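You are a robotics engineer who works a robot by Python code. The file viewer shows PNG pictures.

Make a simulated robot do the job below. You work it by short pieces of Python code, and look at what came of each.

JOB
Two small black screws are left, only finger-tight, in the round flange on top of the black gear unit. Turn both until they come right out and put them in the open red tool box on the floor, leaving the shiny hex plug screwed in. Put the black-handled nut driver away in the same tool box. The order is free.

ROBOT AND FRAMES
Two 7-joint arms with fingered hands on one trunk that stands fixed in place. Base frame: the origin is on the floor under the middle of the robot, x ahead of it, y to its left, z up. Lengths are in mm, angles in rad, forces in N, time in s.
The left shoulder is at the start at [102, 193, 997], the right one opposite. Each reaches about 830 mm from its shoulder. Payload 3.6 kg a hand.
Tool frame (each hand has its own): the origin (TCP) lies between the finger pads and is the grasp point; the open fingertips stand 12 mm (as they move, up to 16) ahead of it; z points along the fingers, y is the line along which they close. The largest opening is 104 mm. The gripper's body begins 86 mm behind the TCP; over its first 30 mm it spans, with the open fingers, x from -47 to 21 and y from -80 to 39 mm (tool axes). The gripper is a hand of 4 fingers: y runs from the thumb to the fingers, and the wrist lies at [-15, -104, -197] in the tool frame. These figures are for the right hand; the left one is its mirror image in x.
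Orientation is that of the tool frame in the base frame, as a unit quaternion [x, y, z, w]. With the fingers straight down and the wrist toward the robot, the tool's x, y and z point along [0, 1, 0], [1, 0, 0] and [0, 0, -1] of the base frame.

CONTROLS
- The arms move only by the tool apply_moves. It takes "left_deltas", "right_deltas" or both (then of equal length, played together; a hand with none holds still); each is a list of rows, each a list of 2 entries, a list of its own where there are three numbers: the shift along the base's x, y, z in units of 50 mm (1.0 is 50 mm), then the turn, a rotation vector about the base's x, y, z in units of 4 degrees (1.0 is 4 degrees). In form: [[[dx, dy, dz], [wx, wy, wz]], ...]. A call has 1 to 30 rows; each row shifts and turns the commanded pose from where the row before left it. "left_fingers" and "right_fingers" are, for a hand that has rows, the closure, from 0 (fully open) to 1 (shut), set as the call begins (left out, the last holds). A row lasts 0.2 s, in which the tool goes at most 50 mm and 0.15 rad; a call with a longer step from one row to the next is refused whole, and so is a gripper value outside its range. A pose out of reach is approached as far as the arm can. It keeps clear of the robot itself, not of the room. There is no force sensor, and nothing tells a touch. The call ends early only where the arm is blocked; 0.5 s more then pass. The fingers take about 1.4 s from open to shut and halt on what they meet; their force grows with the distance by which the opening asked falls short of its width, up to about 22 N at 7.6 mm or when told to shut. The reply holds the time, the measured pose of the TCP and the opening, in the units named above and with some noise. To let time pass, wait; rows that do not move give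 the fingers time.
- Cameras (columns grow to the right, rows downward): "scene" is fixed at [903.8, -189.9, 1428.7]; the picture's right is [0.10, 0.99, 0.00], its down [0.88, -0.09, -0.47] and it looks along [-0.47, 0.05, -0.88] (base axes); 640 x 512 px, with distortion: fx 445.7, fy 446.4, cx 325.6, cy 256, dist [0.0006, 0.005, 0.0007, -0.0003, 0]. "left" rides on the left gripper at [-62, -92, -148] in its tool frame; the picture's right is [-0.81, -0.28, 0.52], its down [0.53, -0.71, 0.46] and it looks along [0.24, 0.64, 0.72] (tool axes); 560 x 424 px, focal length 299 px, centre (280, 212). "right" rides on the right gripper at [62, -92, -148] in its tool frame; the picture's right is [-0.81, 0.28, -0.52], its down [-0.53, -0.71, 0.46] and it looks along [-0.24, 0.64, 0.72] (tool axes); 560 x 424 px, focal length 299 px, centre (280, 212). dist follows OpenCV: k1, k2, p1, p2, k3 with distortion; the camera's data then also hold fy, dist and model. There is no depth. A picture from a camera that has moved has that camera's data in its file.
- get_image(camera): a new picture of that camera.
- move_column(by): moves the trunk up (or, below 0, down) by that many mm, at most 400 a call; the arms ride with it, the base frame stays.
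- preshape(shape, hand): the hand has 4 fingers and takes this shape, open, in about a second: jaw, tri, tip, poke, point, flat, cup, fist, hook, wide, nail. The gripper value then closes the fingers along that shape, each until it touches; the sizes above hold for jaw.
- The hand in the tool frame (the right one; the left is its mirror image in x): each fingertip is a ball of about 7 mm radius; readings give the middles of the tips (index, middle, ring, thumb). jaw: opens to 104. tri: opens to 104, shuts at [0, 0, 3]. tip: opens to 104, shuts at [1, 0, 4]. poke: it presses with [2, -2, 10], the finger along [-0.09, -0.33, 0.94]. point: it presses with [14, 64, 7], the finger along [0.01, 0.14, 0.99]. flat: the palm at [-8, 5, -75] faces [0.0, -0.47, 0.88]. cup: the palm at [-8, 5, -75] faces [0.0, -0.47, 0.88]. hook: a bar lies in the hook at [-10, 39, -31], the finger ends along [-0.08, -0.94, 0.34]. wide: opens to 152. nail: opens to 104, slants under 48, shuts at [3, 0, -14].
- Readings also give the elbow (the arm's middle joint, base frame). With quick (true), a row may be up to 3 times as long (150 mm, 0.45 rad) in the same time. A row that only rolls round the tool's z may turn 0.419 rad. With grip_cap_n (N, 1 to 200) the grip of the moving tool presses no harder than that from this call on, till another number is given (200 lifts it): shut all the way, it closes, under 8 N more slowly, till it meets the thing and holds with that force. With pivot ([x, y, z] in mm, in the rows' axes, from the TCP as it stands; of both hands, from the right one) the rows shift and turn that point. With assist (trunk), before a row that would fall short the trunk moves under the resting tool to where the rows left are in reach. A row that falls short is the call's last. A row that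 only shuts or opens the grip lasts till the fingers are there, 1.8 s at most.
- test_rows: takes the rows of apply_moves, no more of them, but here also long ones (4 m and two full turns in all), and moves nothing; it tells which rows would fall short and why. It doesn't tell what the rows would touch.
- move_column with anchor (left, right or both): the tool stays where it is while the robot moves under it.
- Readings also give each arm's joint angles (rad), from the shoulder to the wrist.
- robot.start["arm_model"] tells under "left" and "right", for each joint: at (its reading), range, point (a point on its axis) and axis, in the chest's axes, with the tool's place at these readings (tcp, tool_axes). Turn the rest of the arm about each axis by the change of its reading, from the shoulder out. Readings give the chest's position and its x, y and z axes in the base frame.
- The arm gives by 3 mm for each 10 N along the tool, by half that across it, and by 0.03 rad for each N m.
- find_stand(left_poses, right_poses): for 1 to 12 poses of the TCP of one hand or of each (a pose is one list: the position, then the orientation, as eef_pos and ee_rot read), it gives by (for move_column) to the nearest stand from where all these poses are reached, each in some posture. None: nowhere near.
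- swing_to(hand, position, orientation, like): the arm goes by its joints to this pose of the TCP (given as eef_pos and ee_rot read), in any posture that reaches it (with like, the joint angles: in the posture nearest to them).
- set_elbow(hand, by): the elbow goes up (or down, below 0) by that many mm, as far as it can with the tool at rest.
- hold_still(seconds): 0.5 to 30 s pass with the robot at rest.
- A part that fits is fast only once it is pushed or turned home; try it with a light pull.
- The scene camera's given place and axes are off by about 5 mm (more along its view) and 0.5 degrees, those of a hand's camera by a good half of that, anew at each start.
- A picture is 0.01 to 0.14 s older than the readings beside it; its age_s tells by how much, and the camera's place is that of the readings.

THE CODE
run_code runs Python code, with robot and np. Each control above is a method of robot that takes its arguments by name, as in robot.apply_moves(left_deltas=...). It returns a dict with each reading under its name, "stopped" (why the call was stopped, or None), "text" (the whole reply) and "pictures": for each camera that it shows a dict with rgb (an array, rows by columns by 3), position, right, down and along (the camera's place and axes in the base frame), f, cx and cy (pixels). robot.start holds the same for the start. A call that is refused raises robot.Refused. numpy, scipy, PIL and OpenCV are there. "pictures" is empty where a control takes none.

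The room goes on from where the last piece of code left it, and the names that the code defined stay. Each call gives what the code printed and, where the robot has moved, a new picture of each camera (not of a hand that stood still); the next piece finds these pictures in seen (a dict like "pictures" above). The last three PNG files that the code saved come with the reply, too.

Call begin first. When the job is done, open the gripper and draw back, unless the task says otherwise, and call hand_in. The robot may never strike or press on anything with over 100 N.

Request:
begin()

```text
The code runs in /workdir/runs/start0.
time: 0.0
left_eef_pos: [477.1, 84.2, 893.2]
left_ee_rot: [0.707, 0.707, 0.0, -0.001]
left_grip_width: 103.9
left_shape: jaw
left_fingertips: [[-5.2, 57.4, 3.5], [11.5, 59.1, 4.4], [27.7, 60.5, 0.4], [-0.2, -59.3, 1.9]]
left_joint angles: [1.995, 0.613, -0.946, 2.293, 1.026, -2.011, 1.326]
left_elbow: [366.2, 352.6, 949.9]
right_eef_pos: [480.7, -327.8, 859.8]
right_ee_rot: [0.707, 0.707, 0.001, 0.0]
right_grip_width: 103.4
right_shape: jaw
right_fingertips: [[5.6, 58.7, 2.4], [-11.4, 58.7, 4.3], [-28.1, 59.1, 0.1], [0.2, -58.2, 1.8]]
right_joint angles: [0.648, 2.215, -0.14, 2.225, 1.482, -0.571, 0.89]
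right_elbow: [135.8, -442.4, 1183.5]
trunk travel left (down, up): [-225.0, 311.0]
chest position: [86.8, -1.9, 1010.2]
chest axes: [[0.7872, 0.0, -0.6166], [0.0, 1.0, 0.0], [0.6166, 0.0, 0.7872]]
at 0 s; pictures: scene, right, left
```

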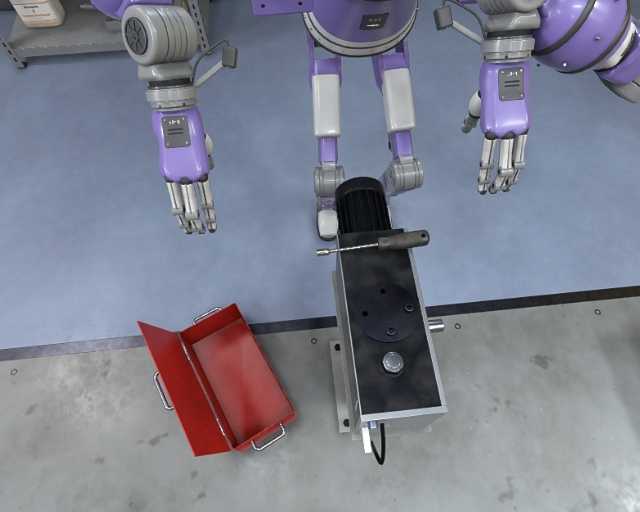

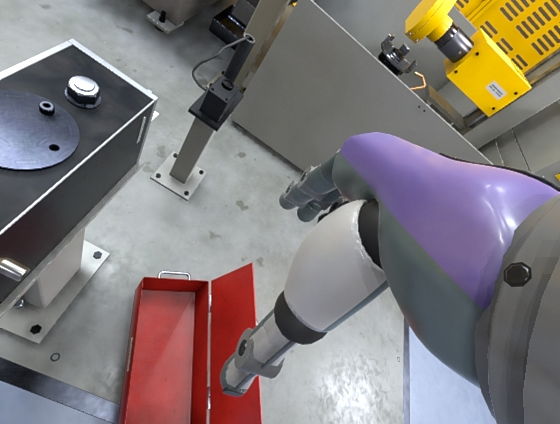

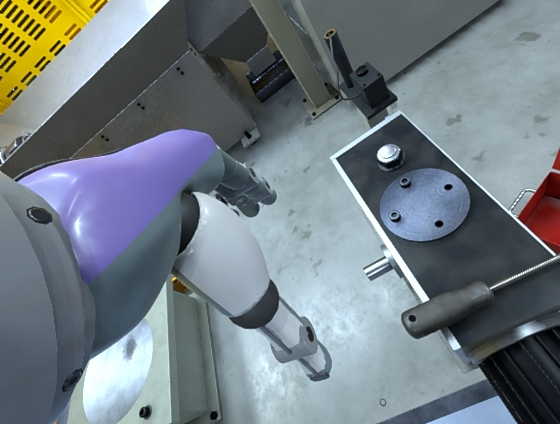

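```python
import cv2, json
from PIL import Image
s=robot.start
print(s.keys())
for k,p in s['pictures'].items():
    print(k,{a:(b if a!='rgb' else b.shape) for a,b in p.items()})
print(s['arm_model'])
def crop(p,box,sc,name):
    im=Image.fromarray(p['rgb']).crop(box); im=im.resize((im.width*sc,im.height*sc),Image.BICUBIC); im.save(name)
P=s['pictures']
crop(P['scene'],(300,200,470,430),5,'a.png')
crop(P['left'],(330,110,560,350),4,'b.png')
crop(P['right'],(0,30,180,300),4,'c.png')
```

```text
dict_keys(['stopped', 'text', 'time', 'left_eef_pos', 'left_ee_rot', 'left_grip_width', 'left_shape', 'left_fingertips', 'left_joint angles', 'left_elbow', 'right_eef_pos', 'right_ee_rot', 'right_grip_width', 'right_shape', 'right_fingertips', 'right_joint angles', 'right_elbow', 'trunk travel left (down, up)', 'chest position', 'chest axes', 'pictures', 'arm_model'])
scene {'position': array([ 903.8, -189.9, 1428.7]), 'right': array([0.1034, 0.9946, 0.    ]), 'down': array([ 0.8774, -0.0912, -0.471 ]), 'along': array([-0.4685,  0.0487, -0.8821]), 'f': 445.7, 'cx': 325.6, 'cy': 256.0, 'fy': 446.4, 'dist': array([ 0.0006,  0.005 ,  0.0007, -0.0003,  0.    ]), 'model': 'radial', 'age_s': 0.067, 'rgb': (512, 640, 3)}
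right {'position': array([ 387.7, -266.3, 1008.8]), 'right': array([ 0.2753, -0.8104,  0.5172]), 'down': array([-0.7141, -0.5326, -0.4543]), 'along': array([ 0.6436, -0.2443, -0.7253]), 'f': 298.8, 'cx': 280.0, 'cy': 212.0, 'age_s': 0.031, 'rgb': (424, 560, 3)}
left {'position': array([ 384.3,   23. , 1041.3]), 'right': array([-0.2757, -0.8104, -0.5169]), 'down': array([-0.7135,  0.5329, -0.4549]), 'along': array([ 0.6441,  0.2435, -0.7251]), 'f': 298.8, 'cx': 280.0, 'cy': 212.0, 'age_s': 0.016, 'rgb': (424, 560, 3)}
{'left': {'at': [1.99509, 0.61313, -0.94562, 2.29284, 1.02538, -2.0101, 1.32575], 'range': [[-1.15192, 2.96706], [-0.40143, 2.56563], [-2.56563, 2.56563], [0.03491, 2.51327], [-2.86234, 2.86234], [-2.00713, 2.00713], [-3.00197, 3.00197]], 'point': [[20.0, 124.6, 0.0], [20.0, 192.6, 0.0], [89.8, 246.5, 31.5], [257.9, 352.8, 126.2], [245.1, 271.7, 177.2], [175.7, 99.7, 240.2], [228.9, 99.7, 226.1]], 'axis': [[0.0, -1.0, 0.0], [-0.4117, 0.0, 0.9113], [-0.7454, -0.5754, -0.3367], [0.6407, -0.4786, -0.6004], [0.3543, 0.878, -0.3218], [-0.25, -0.2426, -0.9374], [-0.9662, 0.0, 0.2577]], 'slides': [False, False, False, False, False, False, False], 'tcp': [379.6, 84.7, 149.4], 'tool_axes': [[0.0, 1.0, -0.0001], [0.7873, 0.0, 0.6166], [0.6166, -0.0001, -0.7873]]}, 'right': {'at': [0.64839, 2.21552, -0.1405, 2.22512, 1.48213, -0.57055, 0.88925], 'range': [[-1.15192, 2.96706], [-0.40143, 2.56563], [-2.56563, 2.56563], [0.03491, 2.51327], [-2.86234, 2.86234], [-2.00713, 2.00713], [-3.00197, 3.00197]], 'point': [[20.0, -124.6, 0.0], [20.0, -192.6, 0.0], [-14.0, -267.4, 44.8], [-68.2, -444.4, 164.3], [21.6, -425.7, 194.8], [198.0, -343.6, 216.7], [251.1, -343.6, 202.5]], 'axis': [[0.0, -1.0, 0.0], [-0.7971, 0.0, -0.6038], [-0.3629, -0.7992, 0.4791], [-0.3663, 0.5951, 0.7153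], [0.9007, 0.4196, 0.1121], [0.2001, -0.63, 0.7504], [0.9663, 0.0002, -0.2575]], 'slides': [False, False, False, False, False, False, False], 'tcp': [401.8, -328.5, 125.8], 'tool_axes': [[-0.0002, 1.0, 0.0001], [0.7872, 0.0001, 0.6167], [0.6167, 0.0002, -0.7872]]}}
at 0 s; pictures: a.png, b.png, c.png
```

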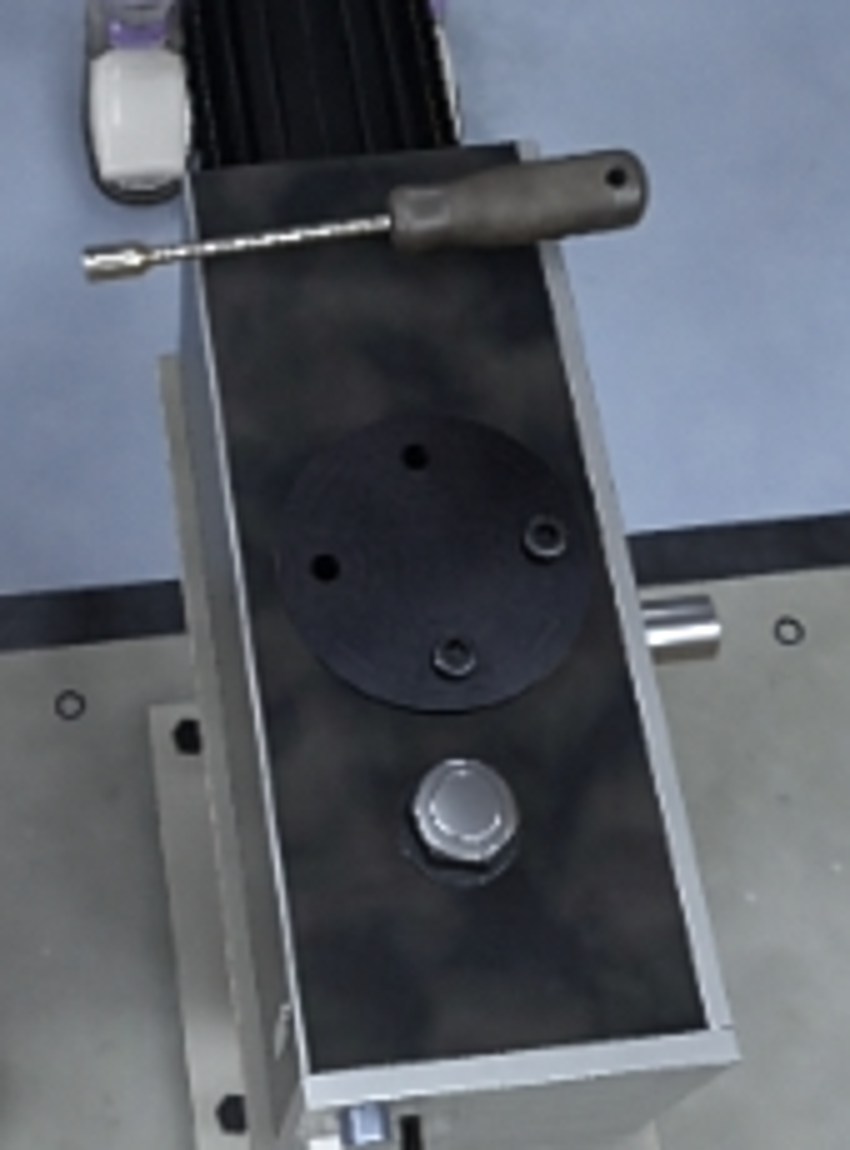

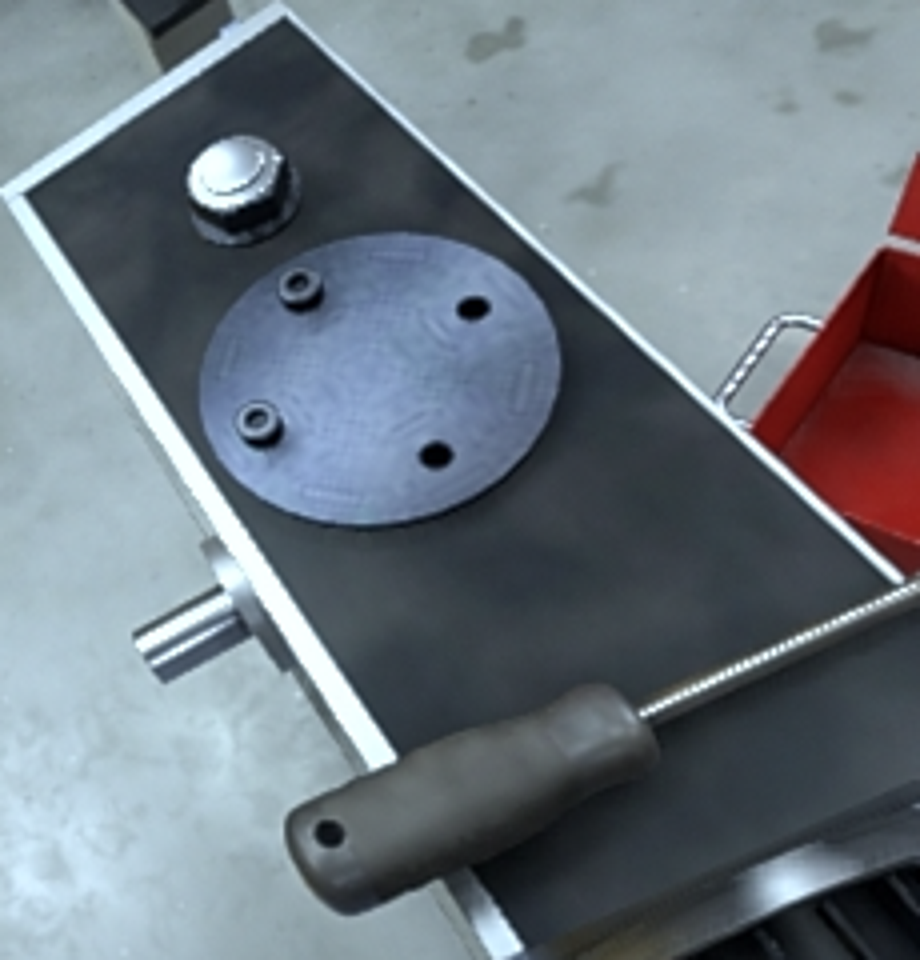

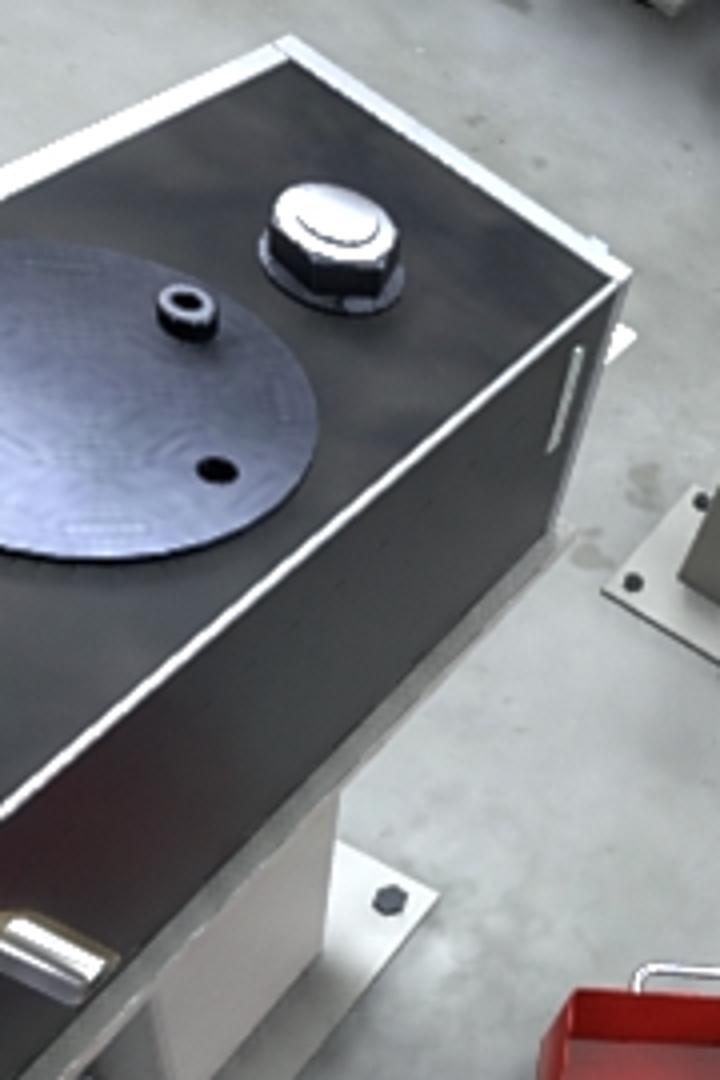

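```python
from scipy.spatial.transform import Rotation as R
np.set_printoptions(precision=1,suppress=True,linewidth=150)
def ray(p,u,v):
    f=p['f'];fy=p.get('fy',f)
    if 'dist' in p:
        K=np.array([[f,0,p['cx']],[0,fy,p['cy']],[0,0,1]])
        x,y=cv2.undistortPoints(np.array([[[u,v]]],float),K,np.array(p['dist'],float))[0,0]
    else: x,y=(u-p['cx'])/f,(v-p['cy'])/fy
    d=x*p['right']+y*p['down']+p['along']
    return np.array(p['position'],float),d/np.linalg.norm(d)
def tri(*obs):
    A=np.zeros((3,3));b=np.zeros(3);rs=[]
    for p,u,v in obs:
        o,d=ray(p,u,v);M=np.eye(3)-np.outer(d,d);A+=M;b+=M@o;rs.append((o,M))
    x=np.linalg.solve(A,b)
    return x,np.array([np.linalg.norm(M@(x-o)) for o,M in rs])
def onz(p,u,v,z):
    o,d=ray(p,u,v);return o+d*(z-o[2])/d[2]
def proj(p,X):
    d=np.array(X,float)-p['position'];z=d@p['along']
    return np.array([p['cx']+p['f']*(d@p['right'])/z,p['cy']+p.get('fy',p['f'])*(d@p['down'])/z])
S,L,Rr=P['scene'],P['left'],P['right']
a=lambda u,v:(S,300+u/5-.5,200+v/5-.5)
b=lambda u,v:(L,330+u/4-.5,110+v/4-.5)
c=lambda u,v:(Rr,u/4-.5,30+v/4-.5)
print('screwA',tri(a(454,655),b(299,285),c(185,301)))
print('screwB',tri(a(545,536),b(257,419)))
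print('hole1',tri(a(325,567),b(472,308),c(216,469)))
print('hole2',tri(a(414,456),b(436,455)))
print('plug',tri(a(465,803),b(234,168),c(337,215)))
print('hhole',tri(a(616,177),b(329,833)))
print('hneck',tri(a(390,224),b(642,716)))
print('tip',tri(a(85,265),c(100,975)))
print('corner',tri(a(310,1075),b(287,15),c(615,278)))
print('corner',tri(a(708,1028),b(24,197),c(291,62)))
crop(S,(120,290,320,470),5,'a.png')
crop(Rr,(100,250,280,424),5,'b.png')
```

```text
screwA (array([651.8, -43.8, 640.5]), array([0.2, 3.1, 3.1]))
screwB (array([611.7,  -3.1, 647. ]), array([0.2, 0.2]))
hole1 (array([610.5, -84.8, 632. ]), array([0.7, 4.1, 3.6]))
hole2 (array([570.9, -44.1, 637.7]), array([1.1, 1.1]))
plug (array([709. , -51.6, 650.5]), array([0.4, 2.8, 2.8]))
hhole (array([474.1,  47.9, 670.8]), array([0., 0.]))
hneck (array([472.1, -39.4, 645.5]), array([0.2, 0.2]))
tip (array([ 467.3, -163.2,  625.7]), array([0.1, 0.1]))
corner (array([ 789.5, -115.6,  623.2]), array([0.2, 3. , 2.9]))
corner (array([788.3,  22.8, 622.1]), array([1.4, 3. , 3.1]))
at 0 s; pictures: a.png, b.png
```

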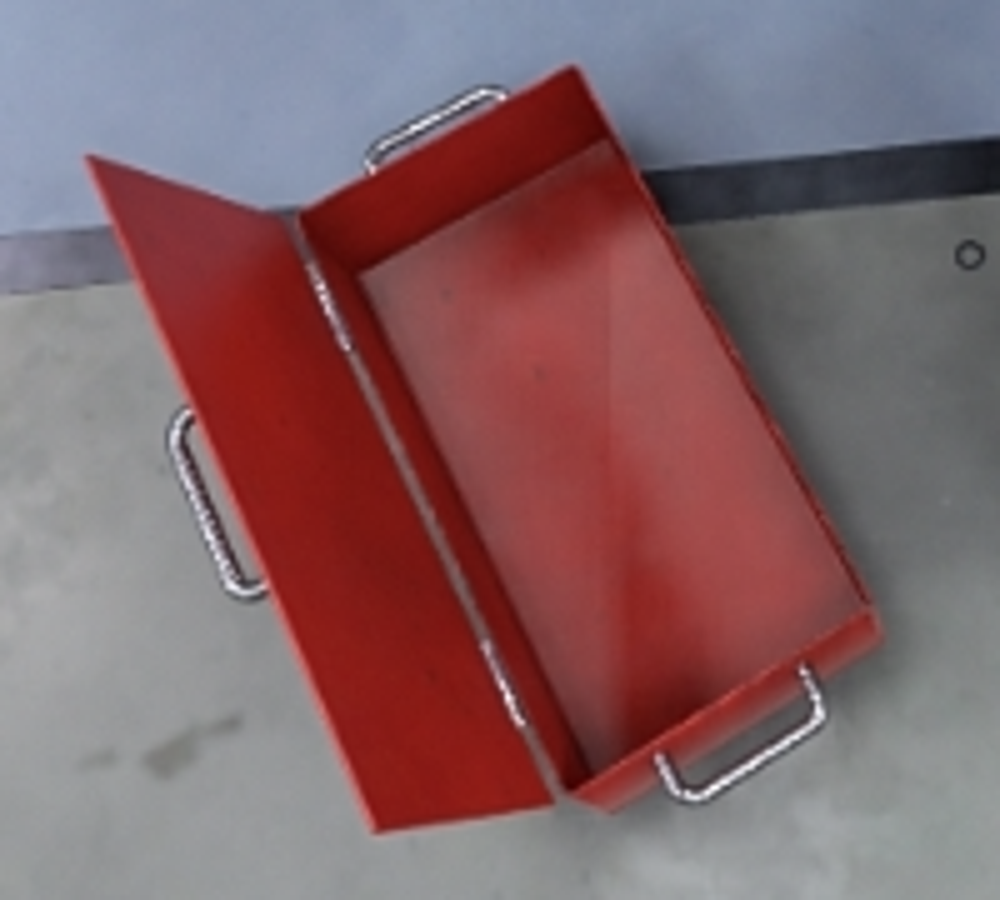

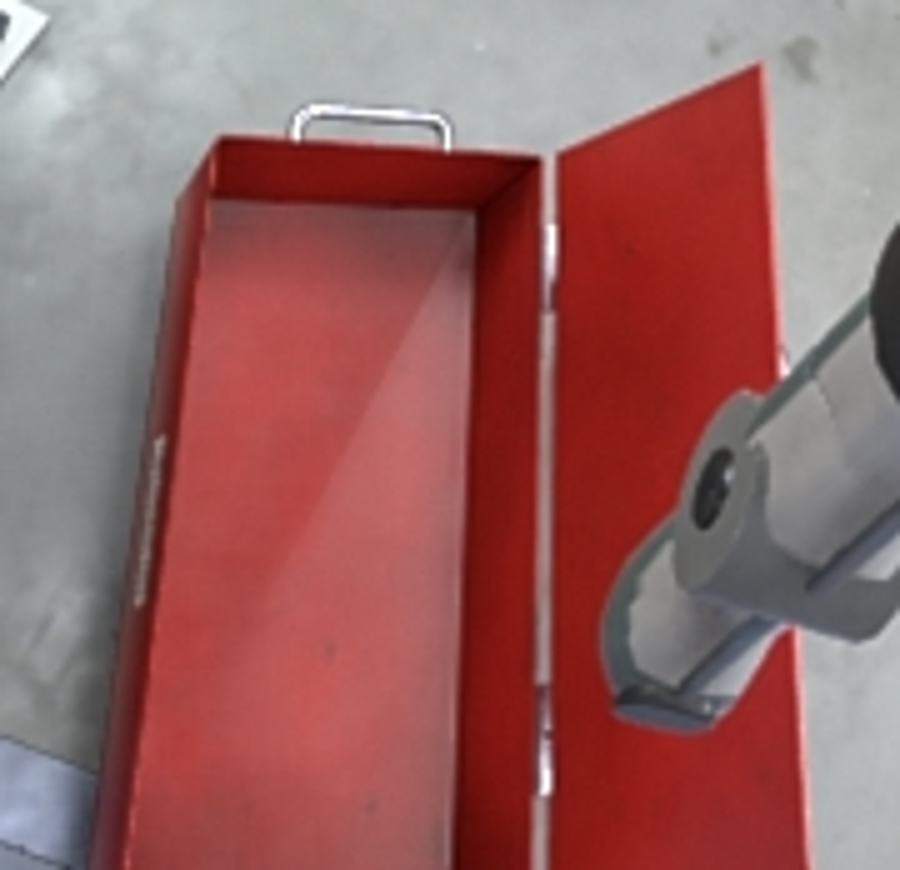

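```python
a=lambda u,v:(S,120+u/5-.5,290+v/5-.5)
c=lambda u,v:(Rr,100+u/5-.5,250+v/5-.5)
x1=tri(a(872,606),c(218,139));x2=tri(a(565,795),c(541,157));print(x1,x2)
print('lid',tri(a(374,832),c(763,64)))
zr=(x1[0][2]+x2[0][2])/2
for uv in [(575,66),(300,215),(872,606),(565,795)]: print(onz(*a(*uv),zr))
for uv in [(610,140),(360,275)]: print(onz(*a(*uv),3))
for uv in [(212,200),(476,210)]: print(onz(*c(*uv),3))
print(onz(*a(88,156),290))
qd=[0.7071,0.7071,0,0]
for z in (350,300,250,200,150,100,50):
    try:
        r=robot.find_stand(right_poses=[[470,-350,z]+qd])
    except Exception as e:
        r=robot.find_stand(right_poses=[[[470,-350,z],qd]])
    print(z,r['text'] if isinstance(r,dict) else r)
```

```text
(array([ 689. , -257.1,  123.7]), array([0.4, 0.4])) (array([ 769. , -426.1,  125.8]), array([1.6, 1.6]))
lid (array([ 795. , -479. ,  313.4]), array([1.3, 1.3]))
[ 346.7 -419.6  124.7]
[ 426.8 -586.3  124.7]
[ 689.1 -256.7  124.7]
[ 768.9 -427.9  124.7]
[ 351.  -417.9    3. ]
[ 427.5 -582.2    3. ]
[ 695.5 -273.6    3. ]
[ 767.2 -422.8    3. ]
[ 442.2 -651.   290. ]
350 by: -100.0
300 by: -100.0
250 by: -200.0
200 by: -200.0
150 by: -200.0
100 by: -200.0
50 by: None
at 0 s; pictures: scene
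```

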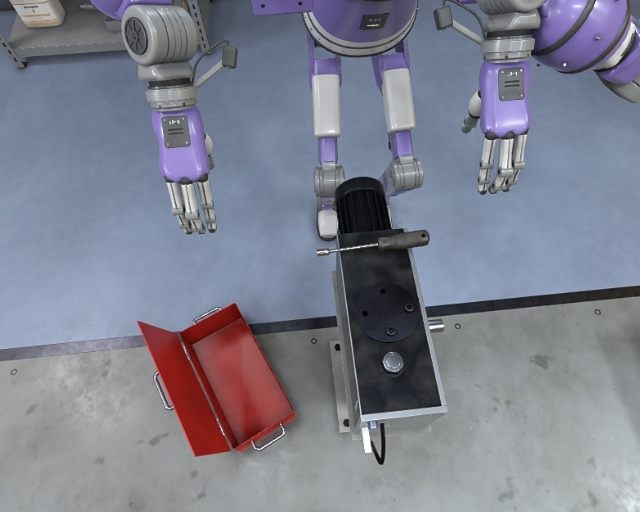

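```python
import time
R0=R.from_quat([0.70710678,0.70710678,0,0])
def Rz(deg): return R.from_euler('z',deg,degrees=True)
def Ry(deg): return R.from_euler('y',deg,degrees=True)
def Rx(deg): return R.from_euler('x',deg,degrees=True)
last=dict(robot.start)
cmd={h:[np.array(last[h+'_eef_pos'],float),R.from_quat(last[h+'_ee_rot'])] for h in('left','right')}
def upd(r):
    for k,v in r.items():
        if k!='pictures': last[k]=v
    if r.get('stopped'): print('STOPPED:',r['stopped'])
    return r
def sync(h): cmd[h]=[np.array(last[h+'_eef_pos'],float),R.from_quat(last[h+'_ee_rot'])]
def mkrows(p0,r0,p1,r1,step=35,astep=6,n=None):
    dp=np.array(p1,float)-p0; w=np.degrees((r1*r0.inv()).as_rotvec())
    if n is None: n=int(max(1,np.ceil(np.linalg.norm(dp)/step),np.ceil(np.linalg.norm(w)/astep)))
    return [[list(map(float,dp/n/50)),list(map(float,w/n/4))] for _ in range(n)]
def yaw(h):
    y=R.from_quat(last[h+'_ee_rot']).as_matrix()[:,1]; return np.degrees(np.arctan2(y[1],y[0]))
def show(h):
    e=np.degrees((R.from_quat(last[h+'_ee_rot'])*cmd[h][1].inv()).as_rotvec())
    print(h,'t',last['time'],'pos',np.array(last[h+'_eef_pos']),'cmd',cmd[h][0],'rerr',e,'yaw %.1f'%yaw(h),'w',last[h+'_grip_width'],'q',[round(float(x),2) for x in last[h+'_joint angles']],'elb',np.array(last[h+'_elbow']))
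def go(h,p=None,r=None,f=None,step=35,astep=6,n=None,quiet=False,**kw):
    p0,r0=cmd[h]
    p=p0 if p is None else np.array(p,float); r=r0 if r is None else r
    rows=mkrows(p0,r0,p,r,step,astep,n)
    for i in range(0,len(rows),30):
        a={h+'_deltas':rows[i:i+30]}; a.update(kw)
        if f is not None: a[h+'_fingers']=f
        res=upd(robot.apply_moves(**a))
        if res.get('stopped'):
            sync(h); print(res['text']); show(h); return res
    cmd[h]=[p,r]
    if not quiet: show(h)
    return res
def pic(cam):
    return robot.get_image(camera=cam)['pictures'][cam]
r=go('left',[500,300,893],R0)
print(r['text'])
r=go('right',[473,-60,800],R0)
print(r['text'])
```

```text
left t 1.9 pos [500.4 299.8 892.2] cmd [500. 300. 893.] rerr [-0.1  0.1 -0.2] yaw -0.2 w 103.9 q [1.92, 1.36, -0.9, 2.17, 1.27, -1.44, 0.77] elb [191.4 490.5 989.5]
time: 1.9
left_eef_pos: [500.4, 299.8, 892.2]
left_ee_rot: [0.708, 0.706, -0.001, 0.0]
left_grip_width: 103.9
left_shape: jaw
left_fingertips: [[-5.2, 57.4, 3.5], [11.5, 59.1, 4.4], [27.7, 60.5, 0.4], [-0.2, -59.3, 1.9]]
left_joint angles: [1.923, 1.36, -0.904, 2.171, 1.272, -1.443, 0.768]
left_elbow: [191.4, 490.5, 989.5]
right_eef_pos: [480.8, -327.8, 859.7]
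right_ee_rot: [0.707, 0.707, 0.001, 0.0]
right_grip_width: 103.4
right_shape: jaw
right_fingertips: [[5.6, 58.7, 2.4], [-11.4, 58.7, 4.3], [-28.1, 59.1, 0.1], [0.2, -58.2, 1.8]]
right_joint angles: [0.639, 2.213, -0.14, 2.225, 1.47, -0.567, 0.899]
right_elbow: [135.0, -445.5, 1181.7]
left joints allow a turn about the tool's z of: [3.491, -2.443]
trunk travel left (down, up): [-225.0, 311.0]
chest position: [85.4, 0.2, 1011.7]
chest axes: [[0.7886, 0.0001, -0.615], [0.0, 1.0, 0.0001], [0.615, -0.0001, 0.7886]]
right t 4.0 pos [473.6 -60.  801. ] cmd [473. -60. 800.] rerr [ 0.   0.  -0.2] yaw -0.2 w 103.8 q [-0.43, 2.57, 1.07, 2.33, 1.04, -1.26, 1.87] elb [ 350.  -339.4 1114.3]
time: 4.0
left_eef_pos: [500.7, 299.7, 892.5]
left_ee_rot: [0.707, 0.707, 0.0, -0.001]
left_grip_width: 103.9
left_shape: jaw
left_fingertips: [[-5.2, 57.4, 3.5], [11.5, 59.1, 4.4], [27.7, 60.5, 0.4], [-0.2, -59.3, 1.9]]
left_joint angles: [1.925, 1.358, -0.904, 2.171, 1.269, -1.447, 0.768]
left_elbow: [191.4, 495.2, 989.0]
right_eef_pos: [473.6, -60.0, 801.0]
right_ee_rot: [0.708, 0.706, 0.0, 0.0]
right_grip_width: 103.8
right_shape: jaw
right_fingertips: [[5.6, 58.7, 2.4], [-11.4, 58.7, 4.3], [-28.1, 59.1, 0.1], [0.2, -58.2, 1.8]]
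right_joint angles: [-0.431, 2.567, 1.072, 2.328, 1.042, -1.265, 1.874]
right_elbow: [350.0, -339.4, 1114.3]
right joints allow a turn about the tool's z of: [0.175, -1.047]
trunk travel left (down, up): [-225.0, 311.0]
chest position: [85.4, 0.1, 1011.4]
chest axes: [[0.7884, 0.0001, -0.6151], [0.0, 1.0, 0.0002], [0.6151, -0.0002, 0.7884]]
at 4 s; pictures: scene, right, left
```

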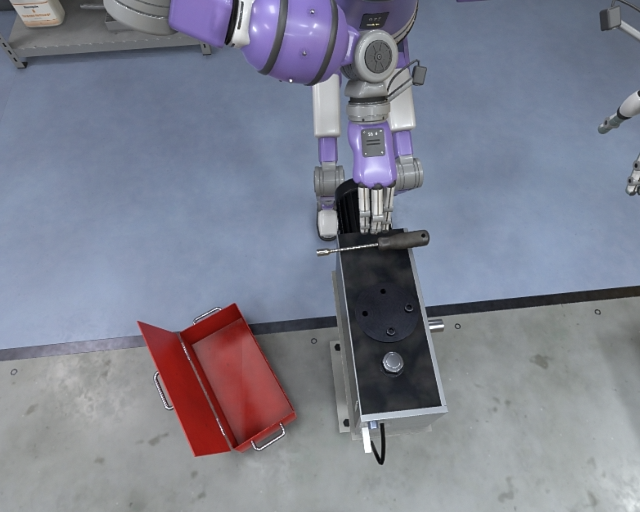

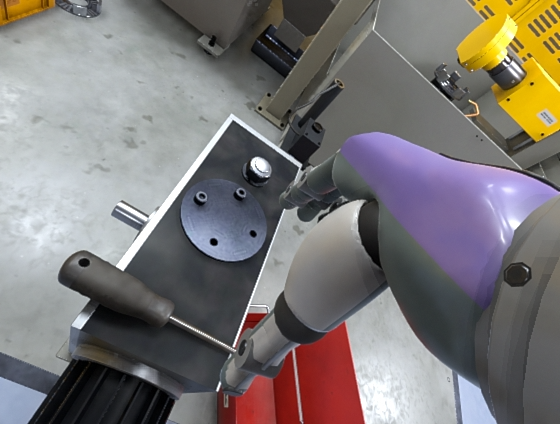

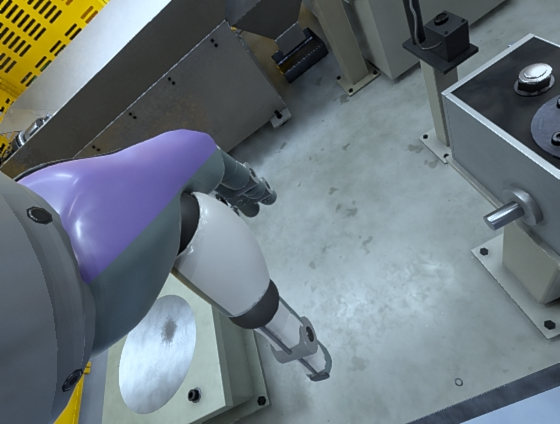

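```python
views=[]
def snap(h='right'):
    r=upd(robot.get_image(camera=h)); p=dict(r['pictures'][h]); 
    p['tcp']=np.array(last[h+'_eef_pos'],float); p['rot']=R.from_quat(last[h+'_ee_rot']); p['hand']=h
    p['tips']=np.array(last[h+'_fingertips'])
    views.append(p); return p
r=robot.get_image(camera='right'); print(r['text'])
p=snap()
go('right',[560,-70,760],R0); snap()
go('right',[620,-60,730],Rz(30)*R0); snap()
go('right',[640,-40,730],Rz(70)*R0); snap()
for i,p in enumerate(views[1:]): crop(p,(0,0,560,424),2,f'v{i}.png')
print(last['text'])
```

```text
taken
right t 5.1 pos [557.7 -71.4 761. ] cmd [560. -70. 760.] rerr [0.1 0.1 0. ] yaw 0.0 w 103.8 q [-0.7, 2.53, 1.19, 2.01, 0.94, -1.2, 1.6] elb [ 369.  -348.9 1045.8]
right t 6.9 pos [620.1 -59.5 729.9] cmd [620. -60. 730.] rerr [ 0.1 -0.1  0.1] yaw 30.1 w 103.8 q [-0.76, 2.56, 1.13, 1.67, 1.18, -0.68, 0.81] elb [ 374.  -340.1 1029.3]
right t 8.3 pos [631.6 -48.  730.7] cmd [640. -40. 730.] rerr [ -0.5   0.1 -14.3] yaw 55.7 w 103.8 q [-1.03, 2.56, 1.54, 1.43, 1.57, -0.83, -0.15] elb [ 375.6 -338.7  961.6]
taken
at 8 s; pictures: scene, right, v0.png, v1.png, v2.png
```

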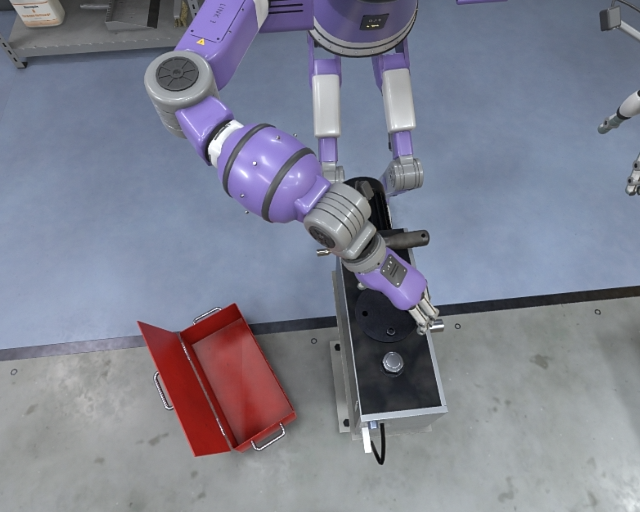

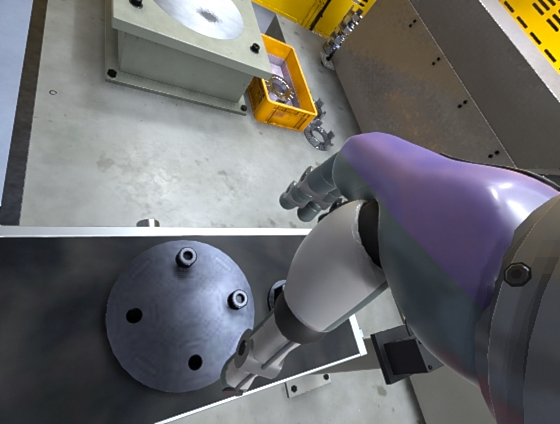

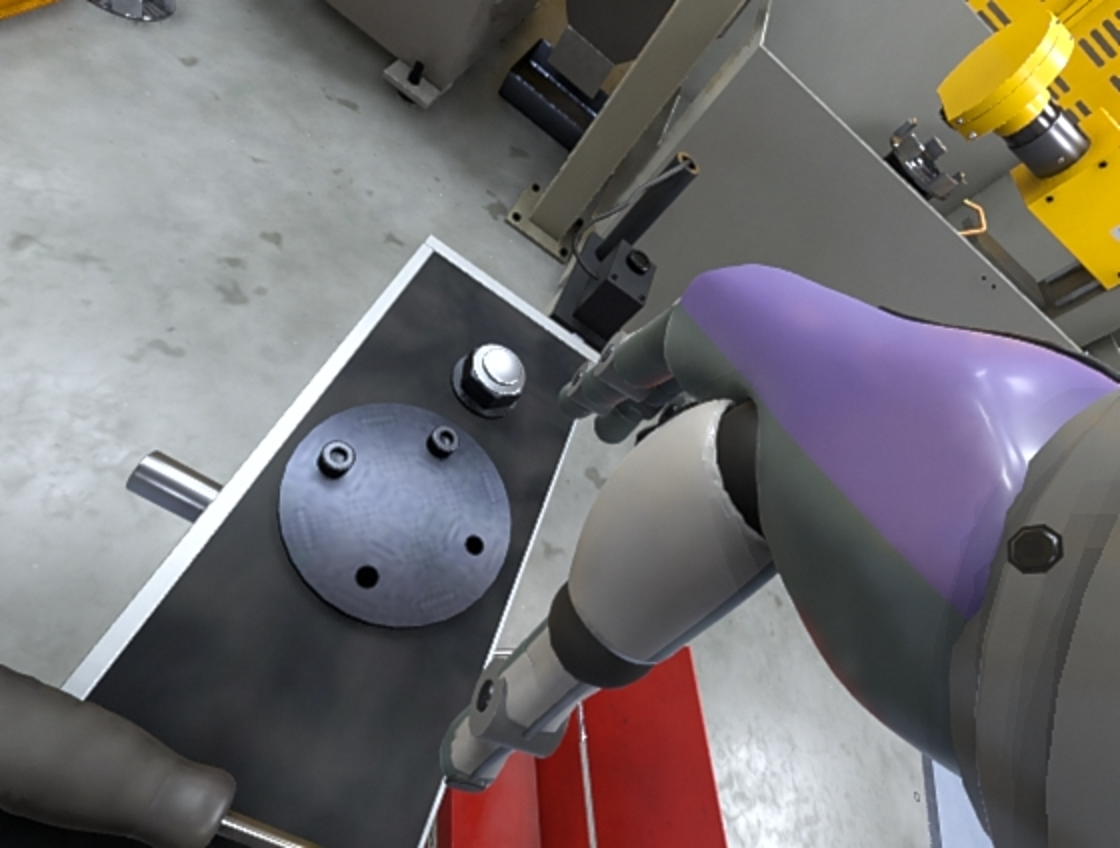

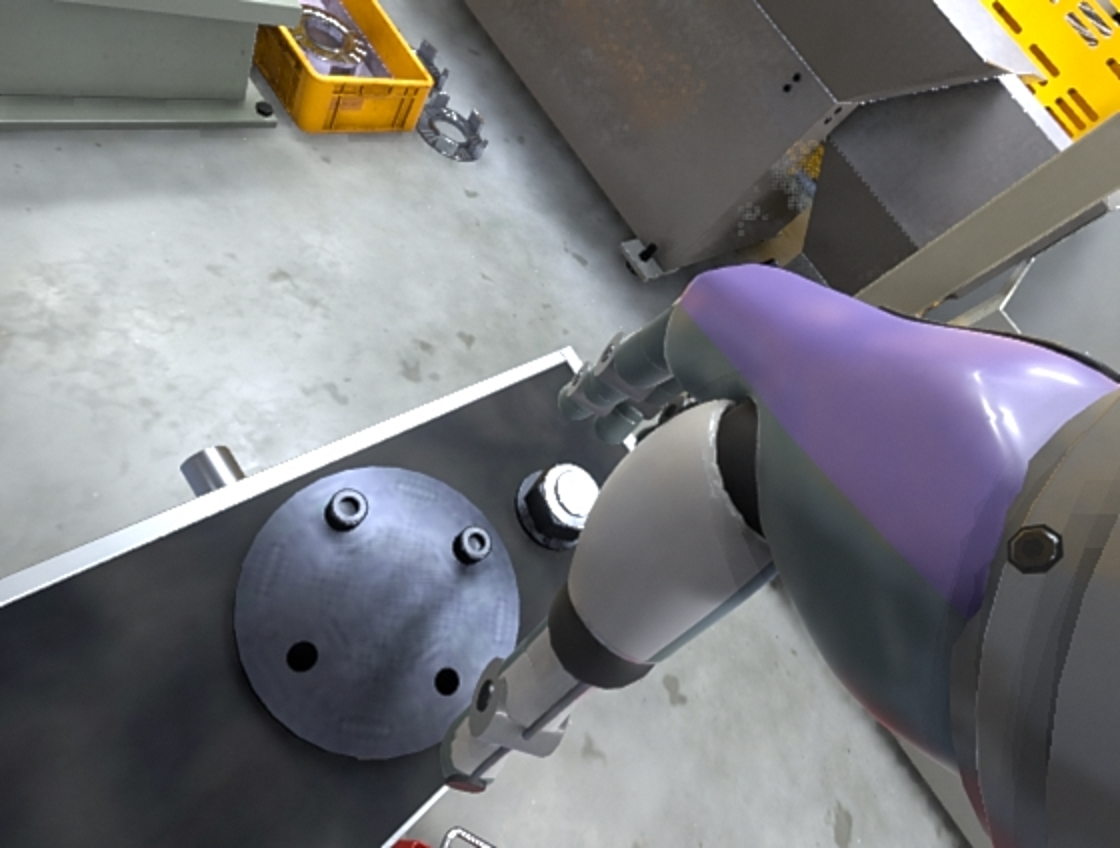

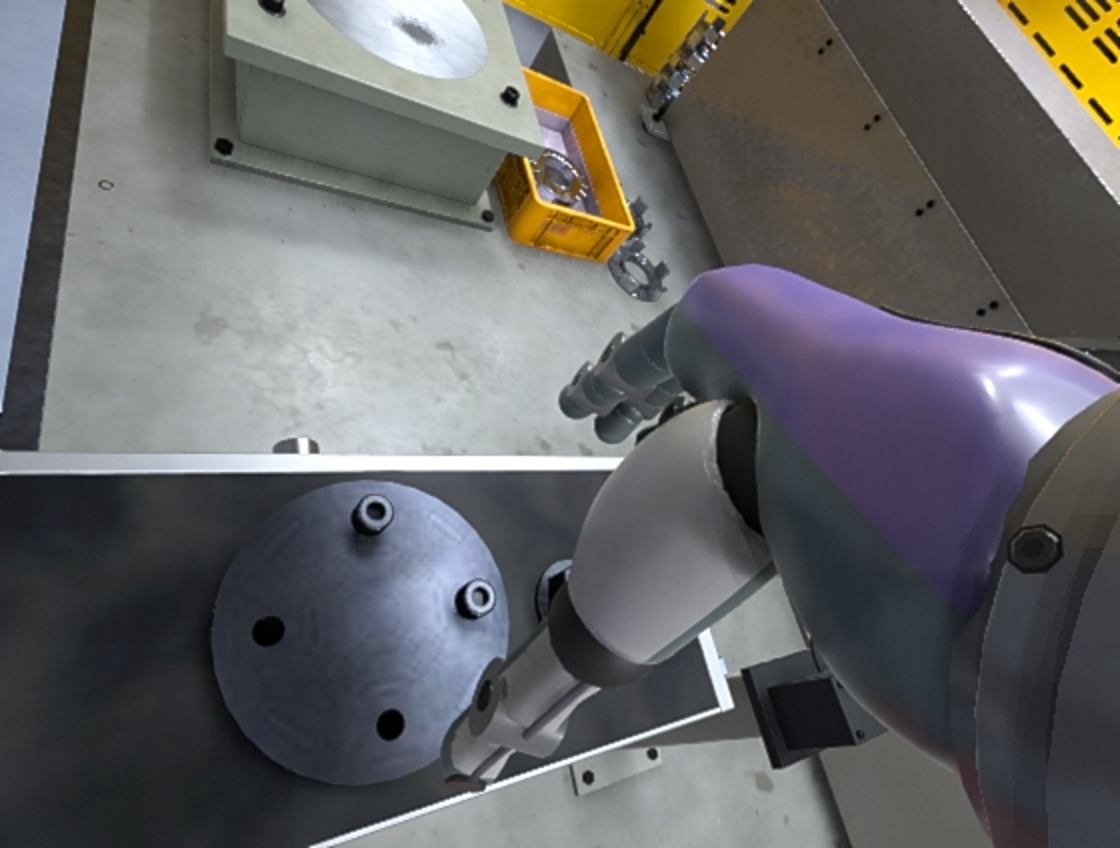

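```python
sync('right')
from scipy.optimize import least_squares
AM=robot.start['arm_model']
def chest():
    return np.array(last['chest position'],float),np.array(last['chest axes'],float).T
def fk(h,q,ch=None,allpts=False):
    m=AM[h]; cp,cR=ch or chest()
    Rm=np.eye(3);t=np.zeros(3);pts=[]
    for i in range(7):
        ax=np.array(m['axis'][i]);pt=np.array(m['point'][i])
        pts.append(cp+cR@(Rm@pt+t))
        Ri=R.from_rotvec(ax/np.linalg.norm(ax)*(q[i]-m['at'][i])).as_matrix()
        t=t+Rm@(pt-Ri@pt);Rm=Rm@Ri
    p=cp+cR@(Rm@np.array(m['tcp'])+t); Rt=cR@Rm@np.array(m['tool_axes']).T
    return (p,Rt,np.array(pts)) if allpts else (p,Rt)
p_,R_,pts=fk('right',last['right_joint angles'],allpts=True)
print(p_,last['right_eef_pos'],np.degrees((R.from_matrix(R_)*R.from_quat(last['right_ee_rot']).inv()).as_rotvec()),pts,last['right_elbow'])
print(last['chest position'],last['chest axes'])
# dark-blob refine
def blob(p,u,v,rad=9):
    g=p['rgb'].astype(float).mean(2);u0,v0=int(round(u)),int(round(v))
    w=g[v0-rad:v0+rad+1,u0-rad:u0+rad+1]
    bg=np.median(np.r_[w[0],w[-1],w[:,0],w[:,-1]]);lo=w.min()
    m=np.clip((bg*0.75+lo*.25-w)/(0.5*(bg-lo)),0,1)
    yy,xx=np.mgrid[-rad:rad+1,-rad:rad+1]
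    return u0+(m*xx).sum()/m.sum(),v0+(m*yy).sum()/m.sum(),m.sum()
V=[P['right']]+views
h1=[(54,147),(253,234),(237,272),(223.5,340.5),(195,362)]
h2=[None,(213,241),(183.5,288),(151,328),(134,315.5)]
for i in range(5):
    print(blob(V[i],*h1[i],rad=7 if i<2 else 10), h2[i] and blob(V[i],*h2[i],rad=7 if i<2 else 11))
o1=[(V[i],)+blob(V[i],*h1[i],rad=7 if i<2 else 10)[:2] for i in range(5)]
o2=[(V[i],)+blob(V[i],*h2[i],rad=7 if i<2 else 11)[:2] for i in range(1,5)]
print(tri(*o1),tri(*o2))
for v in views: print(v['position'],v['tcp'],v['rot'].inv().apply(v['position']-v['tcp']))
```

```text
[631.8 -48.1 731.6] [631.6, -48.0, 730.7] [0.1 0.  0. ] [[ 102.2 -125.1  996.4]
 [ 102.2 -193.1  996.4]
 [ 180.  -244.4  987. ]
 [ 377.1 -339.5  962.2]
 [ 458.8 -289.3  950. ]
 [ 586.  -141.8  929.4]
 [ 604.4 -114.7  885.3]] [375.6, -338.7, 961.6]
[86.5, -0.5, 1008.7] [[0.7864, -0.0001, -0.6177], [0.0, 1.0, -0.0001], [0.6177, 0.0, 0.7864]]
(np.float64(53.80289022529396), np.float64(147.1891212638004), np.float64(52.0607476635514)) None
(np.float64(252.64160731557197), np.float64(233.26941000615494), np.float64(33.74777448071217)) (np.float64(213.38858028952873), np.float64(241.5443480292715), np.float64(46.656590683845394))
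(np.float64(236.71033293341333), np.float64(272.2363527294541), np.float64(66.68)) (np.float64(183.04493816008895), np.float64(288.11875521122846), np.float64(101.53086419753086))
(np.float64(222.89418729192278), np.float64(340.44825439369396), np.float64(132.17085076708508)) (np.float64(150.6061840625095), np.float64(327.93983156486576), np.float64(184.78089887640448))
(np.float64(194.61411598883507), np.float64(362.0507139012358), np.float64(169.68644067796612)) (np.float64(133.71748622145873), np.float64(315.26508481855274), np.float64(190.0816326530612))
(array([609.7, -84.4, 625.2]), array([0.7, 1.6, 2.7, 1.9, 1.9])) (array([569.4, -43. , 621.5]), array([0.8, 2.5, 1.6, 1.6]))
[379.7   1.7 948.3] [473.6 -60.  801. ] [  61.4  -94.1 -147.3]
[465.   -8.1 911.4] [557.7 -71.4 761. ] [  63.5  -92.9 -150.2]
[508.2 -53.1 879.7] [620.1 -59.5 729.9] [  61.8  -93.3 -149.9]
[529.  -87.2 878.2] [631.6 -48.  730.7] [  62.3  -91.4 -147. ]
at 8 s; pictures: none, as the robot has not moved
```

```python
def ik(h,p,r,q0,ch=None,w=0.02,qref=None,margin=0.03):
    lo,hi=np.array(AM[h]['range']).T; lo=lo+margin;hi=hi-margin
    qref=np.array(q0 if qref is None else qref)
    def f(q):
        pp,RR=fk(h,q,ch)
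        return np.r_[(pp-p),300*(R.from_matrix(RR)*r.inv()).as_rotvec(),w*(q-qref)]
    s=least_squares(f,np.clip(q0,lo+1e-4,hi-1e-4),bounds=(lo,hi),max_nfev=60)
    return s.x,np.linalg.norm(s.fun[:6])
rng=np.random.default_rng(0)
lo,hi=np.array(AM['right']['range']).T
t0=time.time()
for yw in (-90,-45,0,45,90,135,180):
    sols=[]
    for k in range(10):
        q,e=ik('right',np.array([650,-43,635.]),Rz(yw)*R0,rng.uniform(lo,hi),w=0.5,qref=(lo+hi)/2)
        if e<1 and all(np.abs(q-s_).max()>0.3 for s_ in sols): sols.append(q)
    print(yw)
    for q in sols: print('   ',[round(float(x),2) for x in q],fk('right',q,allpts=True)[2][3])
print(time.time()-t0)
```

```text
-90
-45
    [1.64, 0.08, -1.11, 1.15, 0.22, -1.69, 1.62] [ 368.4 -191.7  831.1]
    [1.31, -0.33, -0.25, 1.15, -0.69, -1.56, 1.07] [301.2 -85.2 779.7]
    [1.81, 0.13, -1.42, 1.15, 0.52, -1.62, 1.8] [ 389.1 -205.9  871. ]
    [1.3, -0.37, -0.18, 1.15, 2.39, 1.53, -2.1] [297.  -74.9 781.2]
0
    [1.78, 0.4, -1.41, 1.43, -2.57, 1.18, -1.98] [ 372.  -287.   867.5]
    [1.46, 0.26, -0.9, 1.43, 0.29, -1.33, 0.82] [ 334.5 -252.5  794.7]
    [1.67, 0.37, -1.25, 1.43, 0.49, -1.23, 1.06] [ 361.2 -280.9  843.4]
45
    [1.48, 0.31, -0.76, 1.28, 0.86, -1.12, -0.22] [ 336.4 -269.5  802.8]
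    [1.46, 0.29, -0.72, 1.28, -2.31, 1.14, 2.9] [ 334.4 -265.1  798.6]
90
    [1.86, -0.37, 1.27, 0.64, 2.53, 1.57, 1.26] [ 385.6 -106.   894.9]
    [1.79, 0.18, -1.0, 0.64, 1.56, -1.28, -1.34] [ 389.7 -225.   875.9]
    [1.72, 0.13, -0.73, 0.64, -1.84, 1.37, 1.79] [ 384.8 -213.3  862.6]
    [1.92, 0.23, -1.45, 0.64, -1.15, 1.14, 1.77] [ 398.  -234.8  901.7]
135
180
10.947089195251465
at 8 s; pictures: none, as the robot has not moved
```

```python
def go(h,p=None,r=None,f=None,step=35,astep=6,n=None,quiet=False,settle=0,**kw):
    p0,r0=cmd[h]
    p=p0 if p is None else np.array(p,float); r=r0 if r is None else r
    rows=mkrows(p0,r0,p,r,step,astep,n)+[[[0,0,0],[0,0,0]]]*settle
    for i in range(0,len(rows),30):
        a={h+'_deltas':rows[i:i+30]}; a.update(kw)
        if f is not None: a[h+'_fingers']=f
        res=upd(robot.apply_moves(**a))
        extra=[l for l in res['text'].split('\n') if not any(l.startswith(k) for k in('time','left_','right_','trunk tr','chest','left joints','right joints'))]
        if extra: print('EXTRA',extra)
        if res.get('stopped'):
            sync(h); show(h); raise RuntimeError('stopped')
    cmd[h]=[p,r]
    ep=np.linalg.norm(np.array(last[h+'_eef_pos'])-p); er=np.degrees((R.from_quat(last[h+'_ee_rot'])*r.inv()).magnitude())
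    if ep>6 or er>3:
        print('SHORT',ep,er); show(h); print(res['text']); sync(h); raise RuntimeError('short')
    if not quiet: show(h)
    return res
go('right',[600,-280,830],Rz(20)*R0)
q,e=ik('right',np.array([600,-280,830.]),Rz(20)*R0,[1.67,0.37,-1.25,1.43,0.49,-1.23,1.06],w=0.5);print(q,e,fk('right',q,allpts=True)[2])
r=upd(robot.swing_to(hand='right',position=[600,-280,830],orientation=list((Rz(20)*R0).as_quat()),like=[float(x) for x in q]));print(r['text'])
```

```text
right t 10.3 pos [ 602.5 -279.7  831.5] cmd [ 600. -280.  830.] rerr [ 0.2 -0.4  0. ] yaw 20.0 w 103.8 q [-0.69, 1.99, 1.38, 1.75, 1.48, -0.93, 0.3] elb [ 253.2 -463.4 1028.5]
[ 1.7  1.1 -0.8  1.7  1.2 -1.3  0.2] 0.007144599441750143 [[ 100.9 -124.4  998.6]
 [ 100.9 -192.4  998.6]
 [ 141.5 -273.9  976.9]
 [ 262.1 -453.5  935.2]
 [ 352.1 -429.7  961.3]
 [ 507.1 -329.9 1027.2]
 [ 538.1 -318.6  983.3]]
time: 15.2
left_eef_pos: [501.6, 300.2, 892.2]
left_ee_rot: [0.707, 0.707, 0.0, -0.001]
left_grip_width: 103.9
left_shape: jaw
left_fingertips: [[-5.2, 57.4, 3.5], [11.5, 59.1, 4.4], [27.7, 60.5, 0.4], [-0.2, -59.3, 1.9]]
left_joint angles: [2.457, 1.386, -1.344, 2.159, 1.382, -1.436, 0.777]
left_elbow: [192.9, 494.0, 991.9]
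right_eef_pos: [599.3, -280.4, 830.8]
right_ee_rot: [0.575, 0.818, 0.0, -0.001]
right_grip_width: 103.8
right_shape: jaw
right_fingertips: [[5.6, 58.7, 2.4], [-11.4, 58.7, 4.3], [-28.1, 59.1, 0.1], [0.2, -58.2, 1.8]]
right_joint angles: [-1.182, 2.028, 2.159, 1.773, 1.337, -1.279, 0.258]
right_elbow: [267.9, -459.8, 934.4]
trunk travel left (down, up): [-196.0, 340.0]
chest position: [94.1, 0.3, 979.7]
chest axes: [[0.7698, 0.0, -0.6383], [0.0, 1.0, -0.0001], [0.6383, 0.0001, 0.7698]]
at 15 s; pictures: scene, right
```

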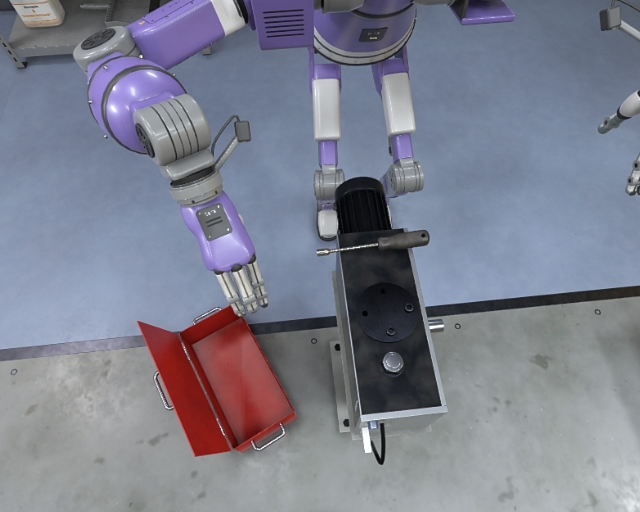

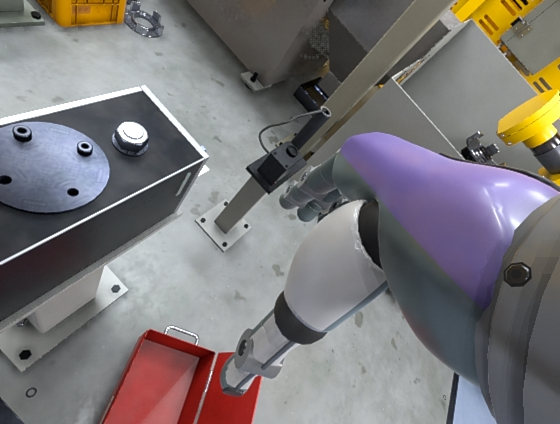

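```python
sync('right'); cmd['right']=[np.array([600,-280,830.]),Rz(20)*R0]
pt=np.array([600,-280,800.])
q,e=ik('right',pt,Rz(0)*R0,[1.3,0.5,-0.7,1.6,0.49,-1.5,0.5],w=0.5);print([round(float(x),2) for x in q],e,fk('right',q,allpts=True)[2][3])
try:
    r=upd(robot.swing_to(hand='right',position=list(pt),orientation=list((Rz(0)*R0).as_quat()),like=[float(x) for x in q]));print(r['text'])
    cmd['right']=[pt,R0]
except robot.Refused as ex: print(ex)
```

```text
[1.48, 0.78, -0.34, 1.88, 0.79, -1.69, 0.46] 0.0007360128789451723 [ 290.7 -404.8  824.9]
time: 20.2
left_eef_pos: [501.7, 300.1, 892.3]
left_ee_rot: [0.707, 0.707, 0.0, -0.001]
left_grip_width: 103.9
left_shape: jaw
left_fingertips: [[-5.2, 57.4, 3.5], [11.5, 59.1, 4.4], [27.7, 60.5, 0.4], [-0.2, -59.3, 1.9]]
left_joint angles: [2.405, 1.382, -1.283, 2.159, 1.379, -1.449, 0.775]
left_elbow: [191.7, 494.1, 985.9]
right_eef_pos: [601.2, -280.4, 799.8]
right_ee_rot: [0.706, 0.708, -0.001, 0.002]
right_grip_width: 103.9
right_shape: jaw
right_fingertips: [[5.6, 58.7, 2.4], [-11.4, 58.7, 4.3], [-28.1, 59.1, 0.1], [0.2, -58.2, 1.8]]
right_joint angles: [-0.63, 1.998, 1.361, 1.885, 1.201, -1.091, 0.846]
right_elbow: [260.1, -464.9, 997.9]
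trunk travel left (down, up): [-196.0, 340.0]
chest position: [94.2, 0.2, 979.2]
chest axes: [[0.7695, 0.0, -0.6387], [0.0, 1.0, 0.0], [0.6387, 0.0, 0.7695]]
at 20 s; pictures: scene, right
```

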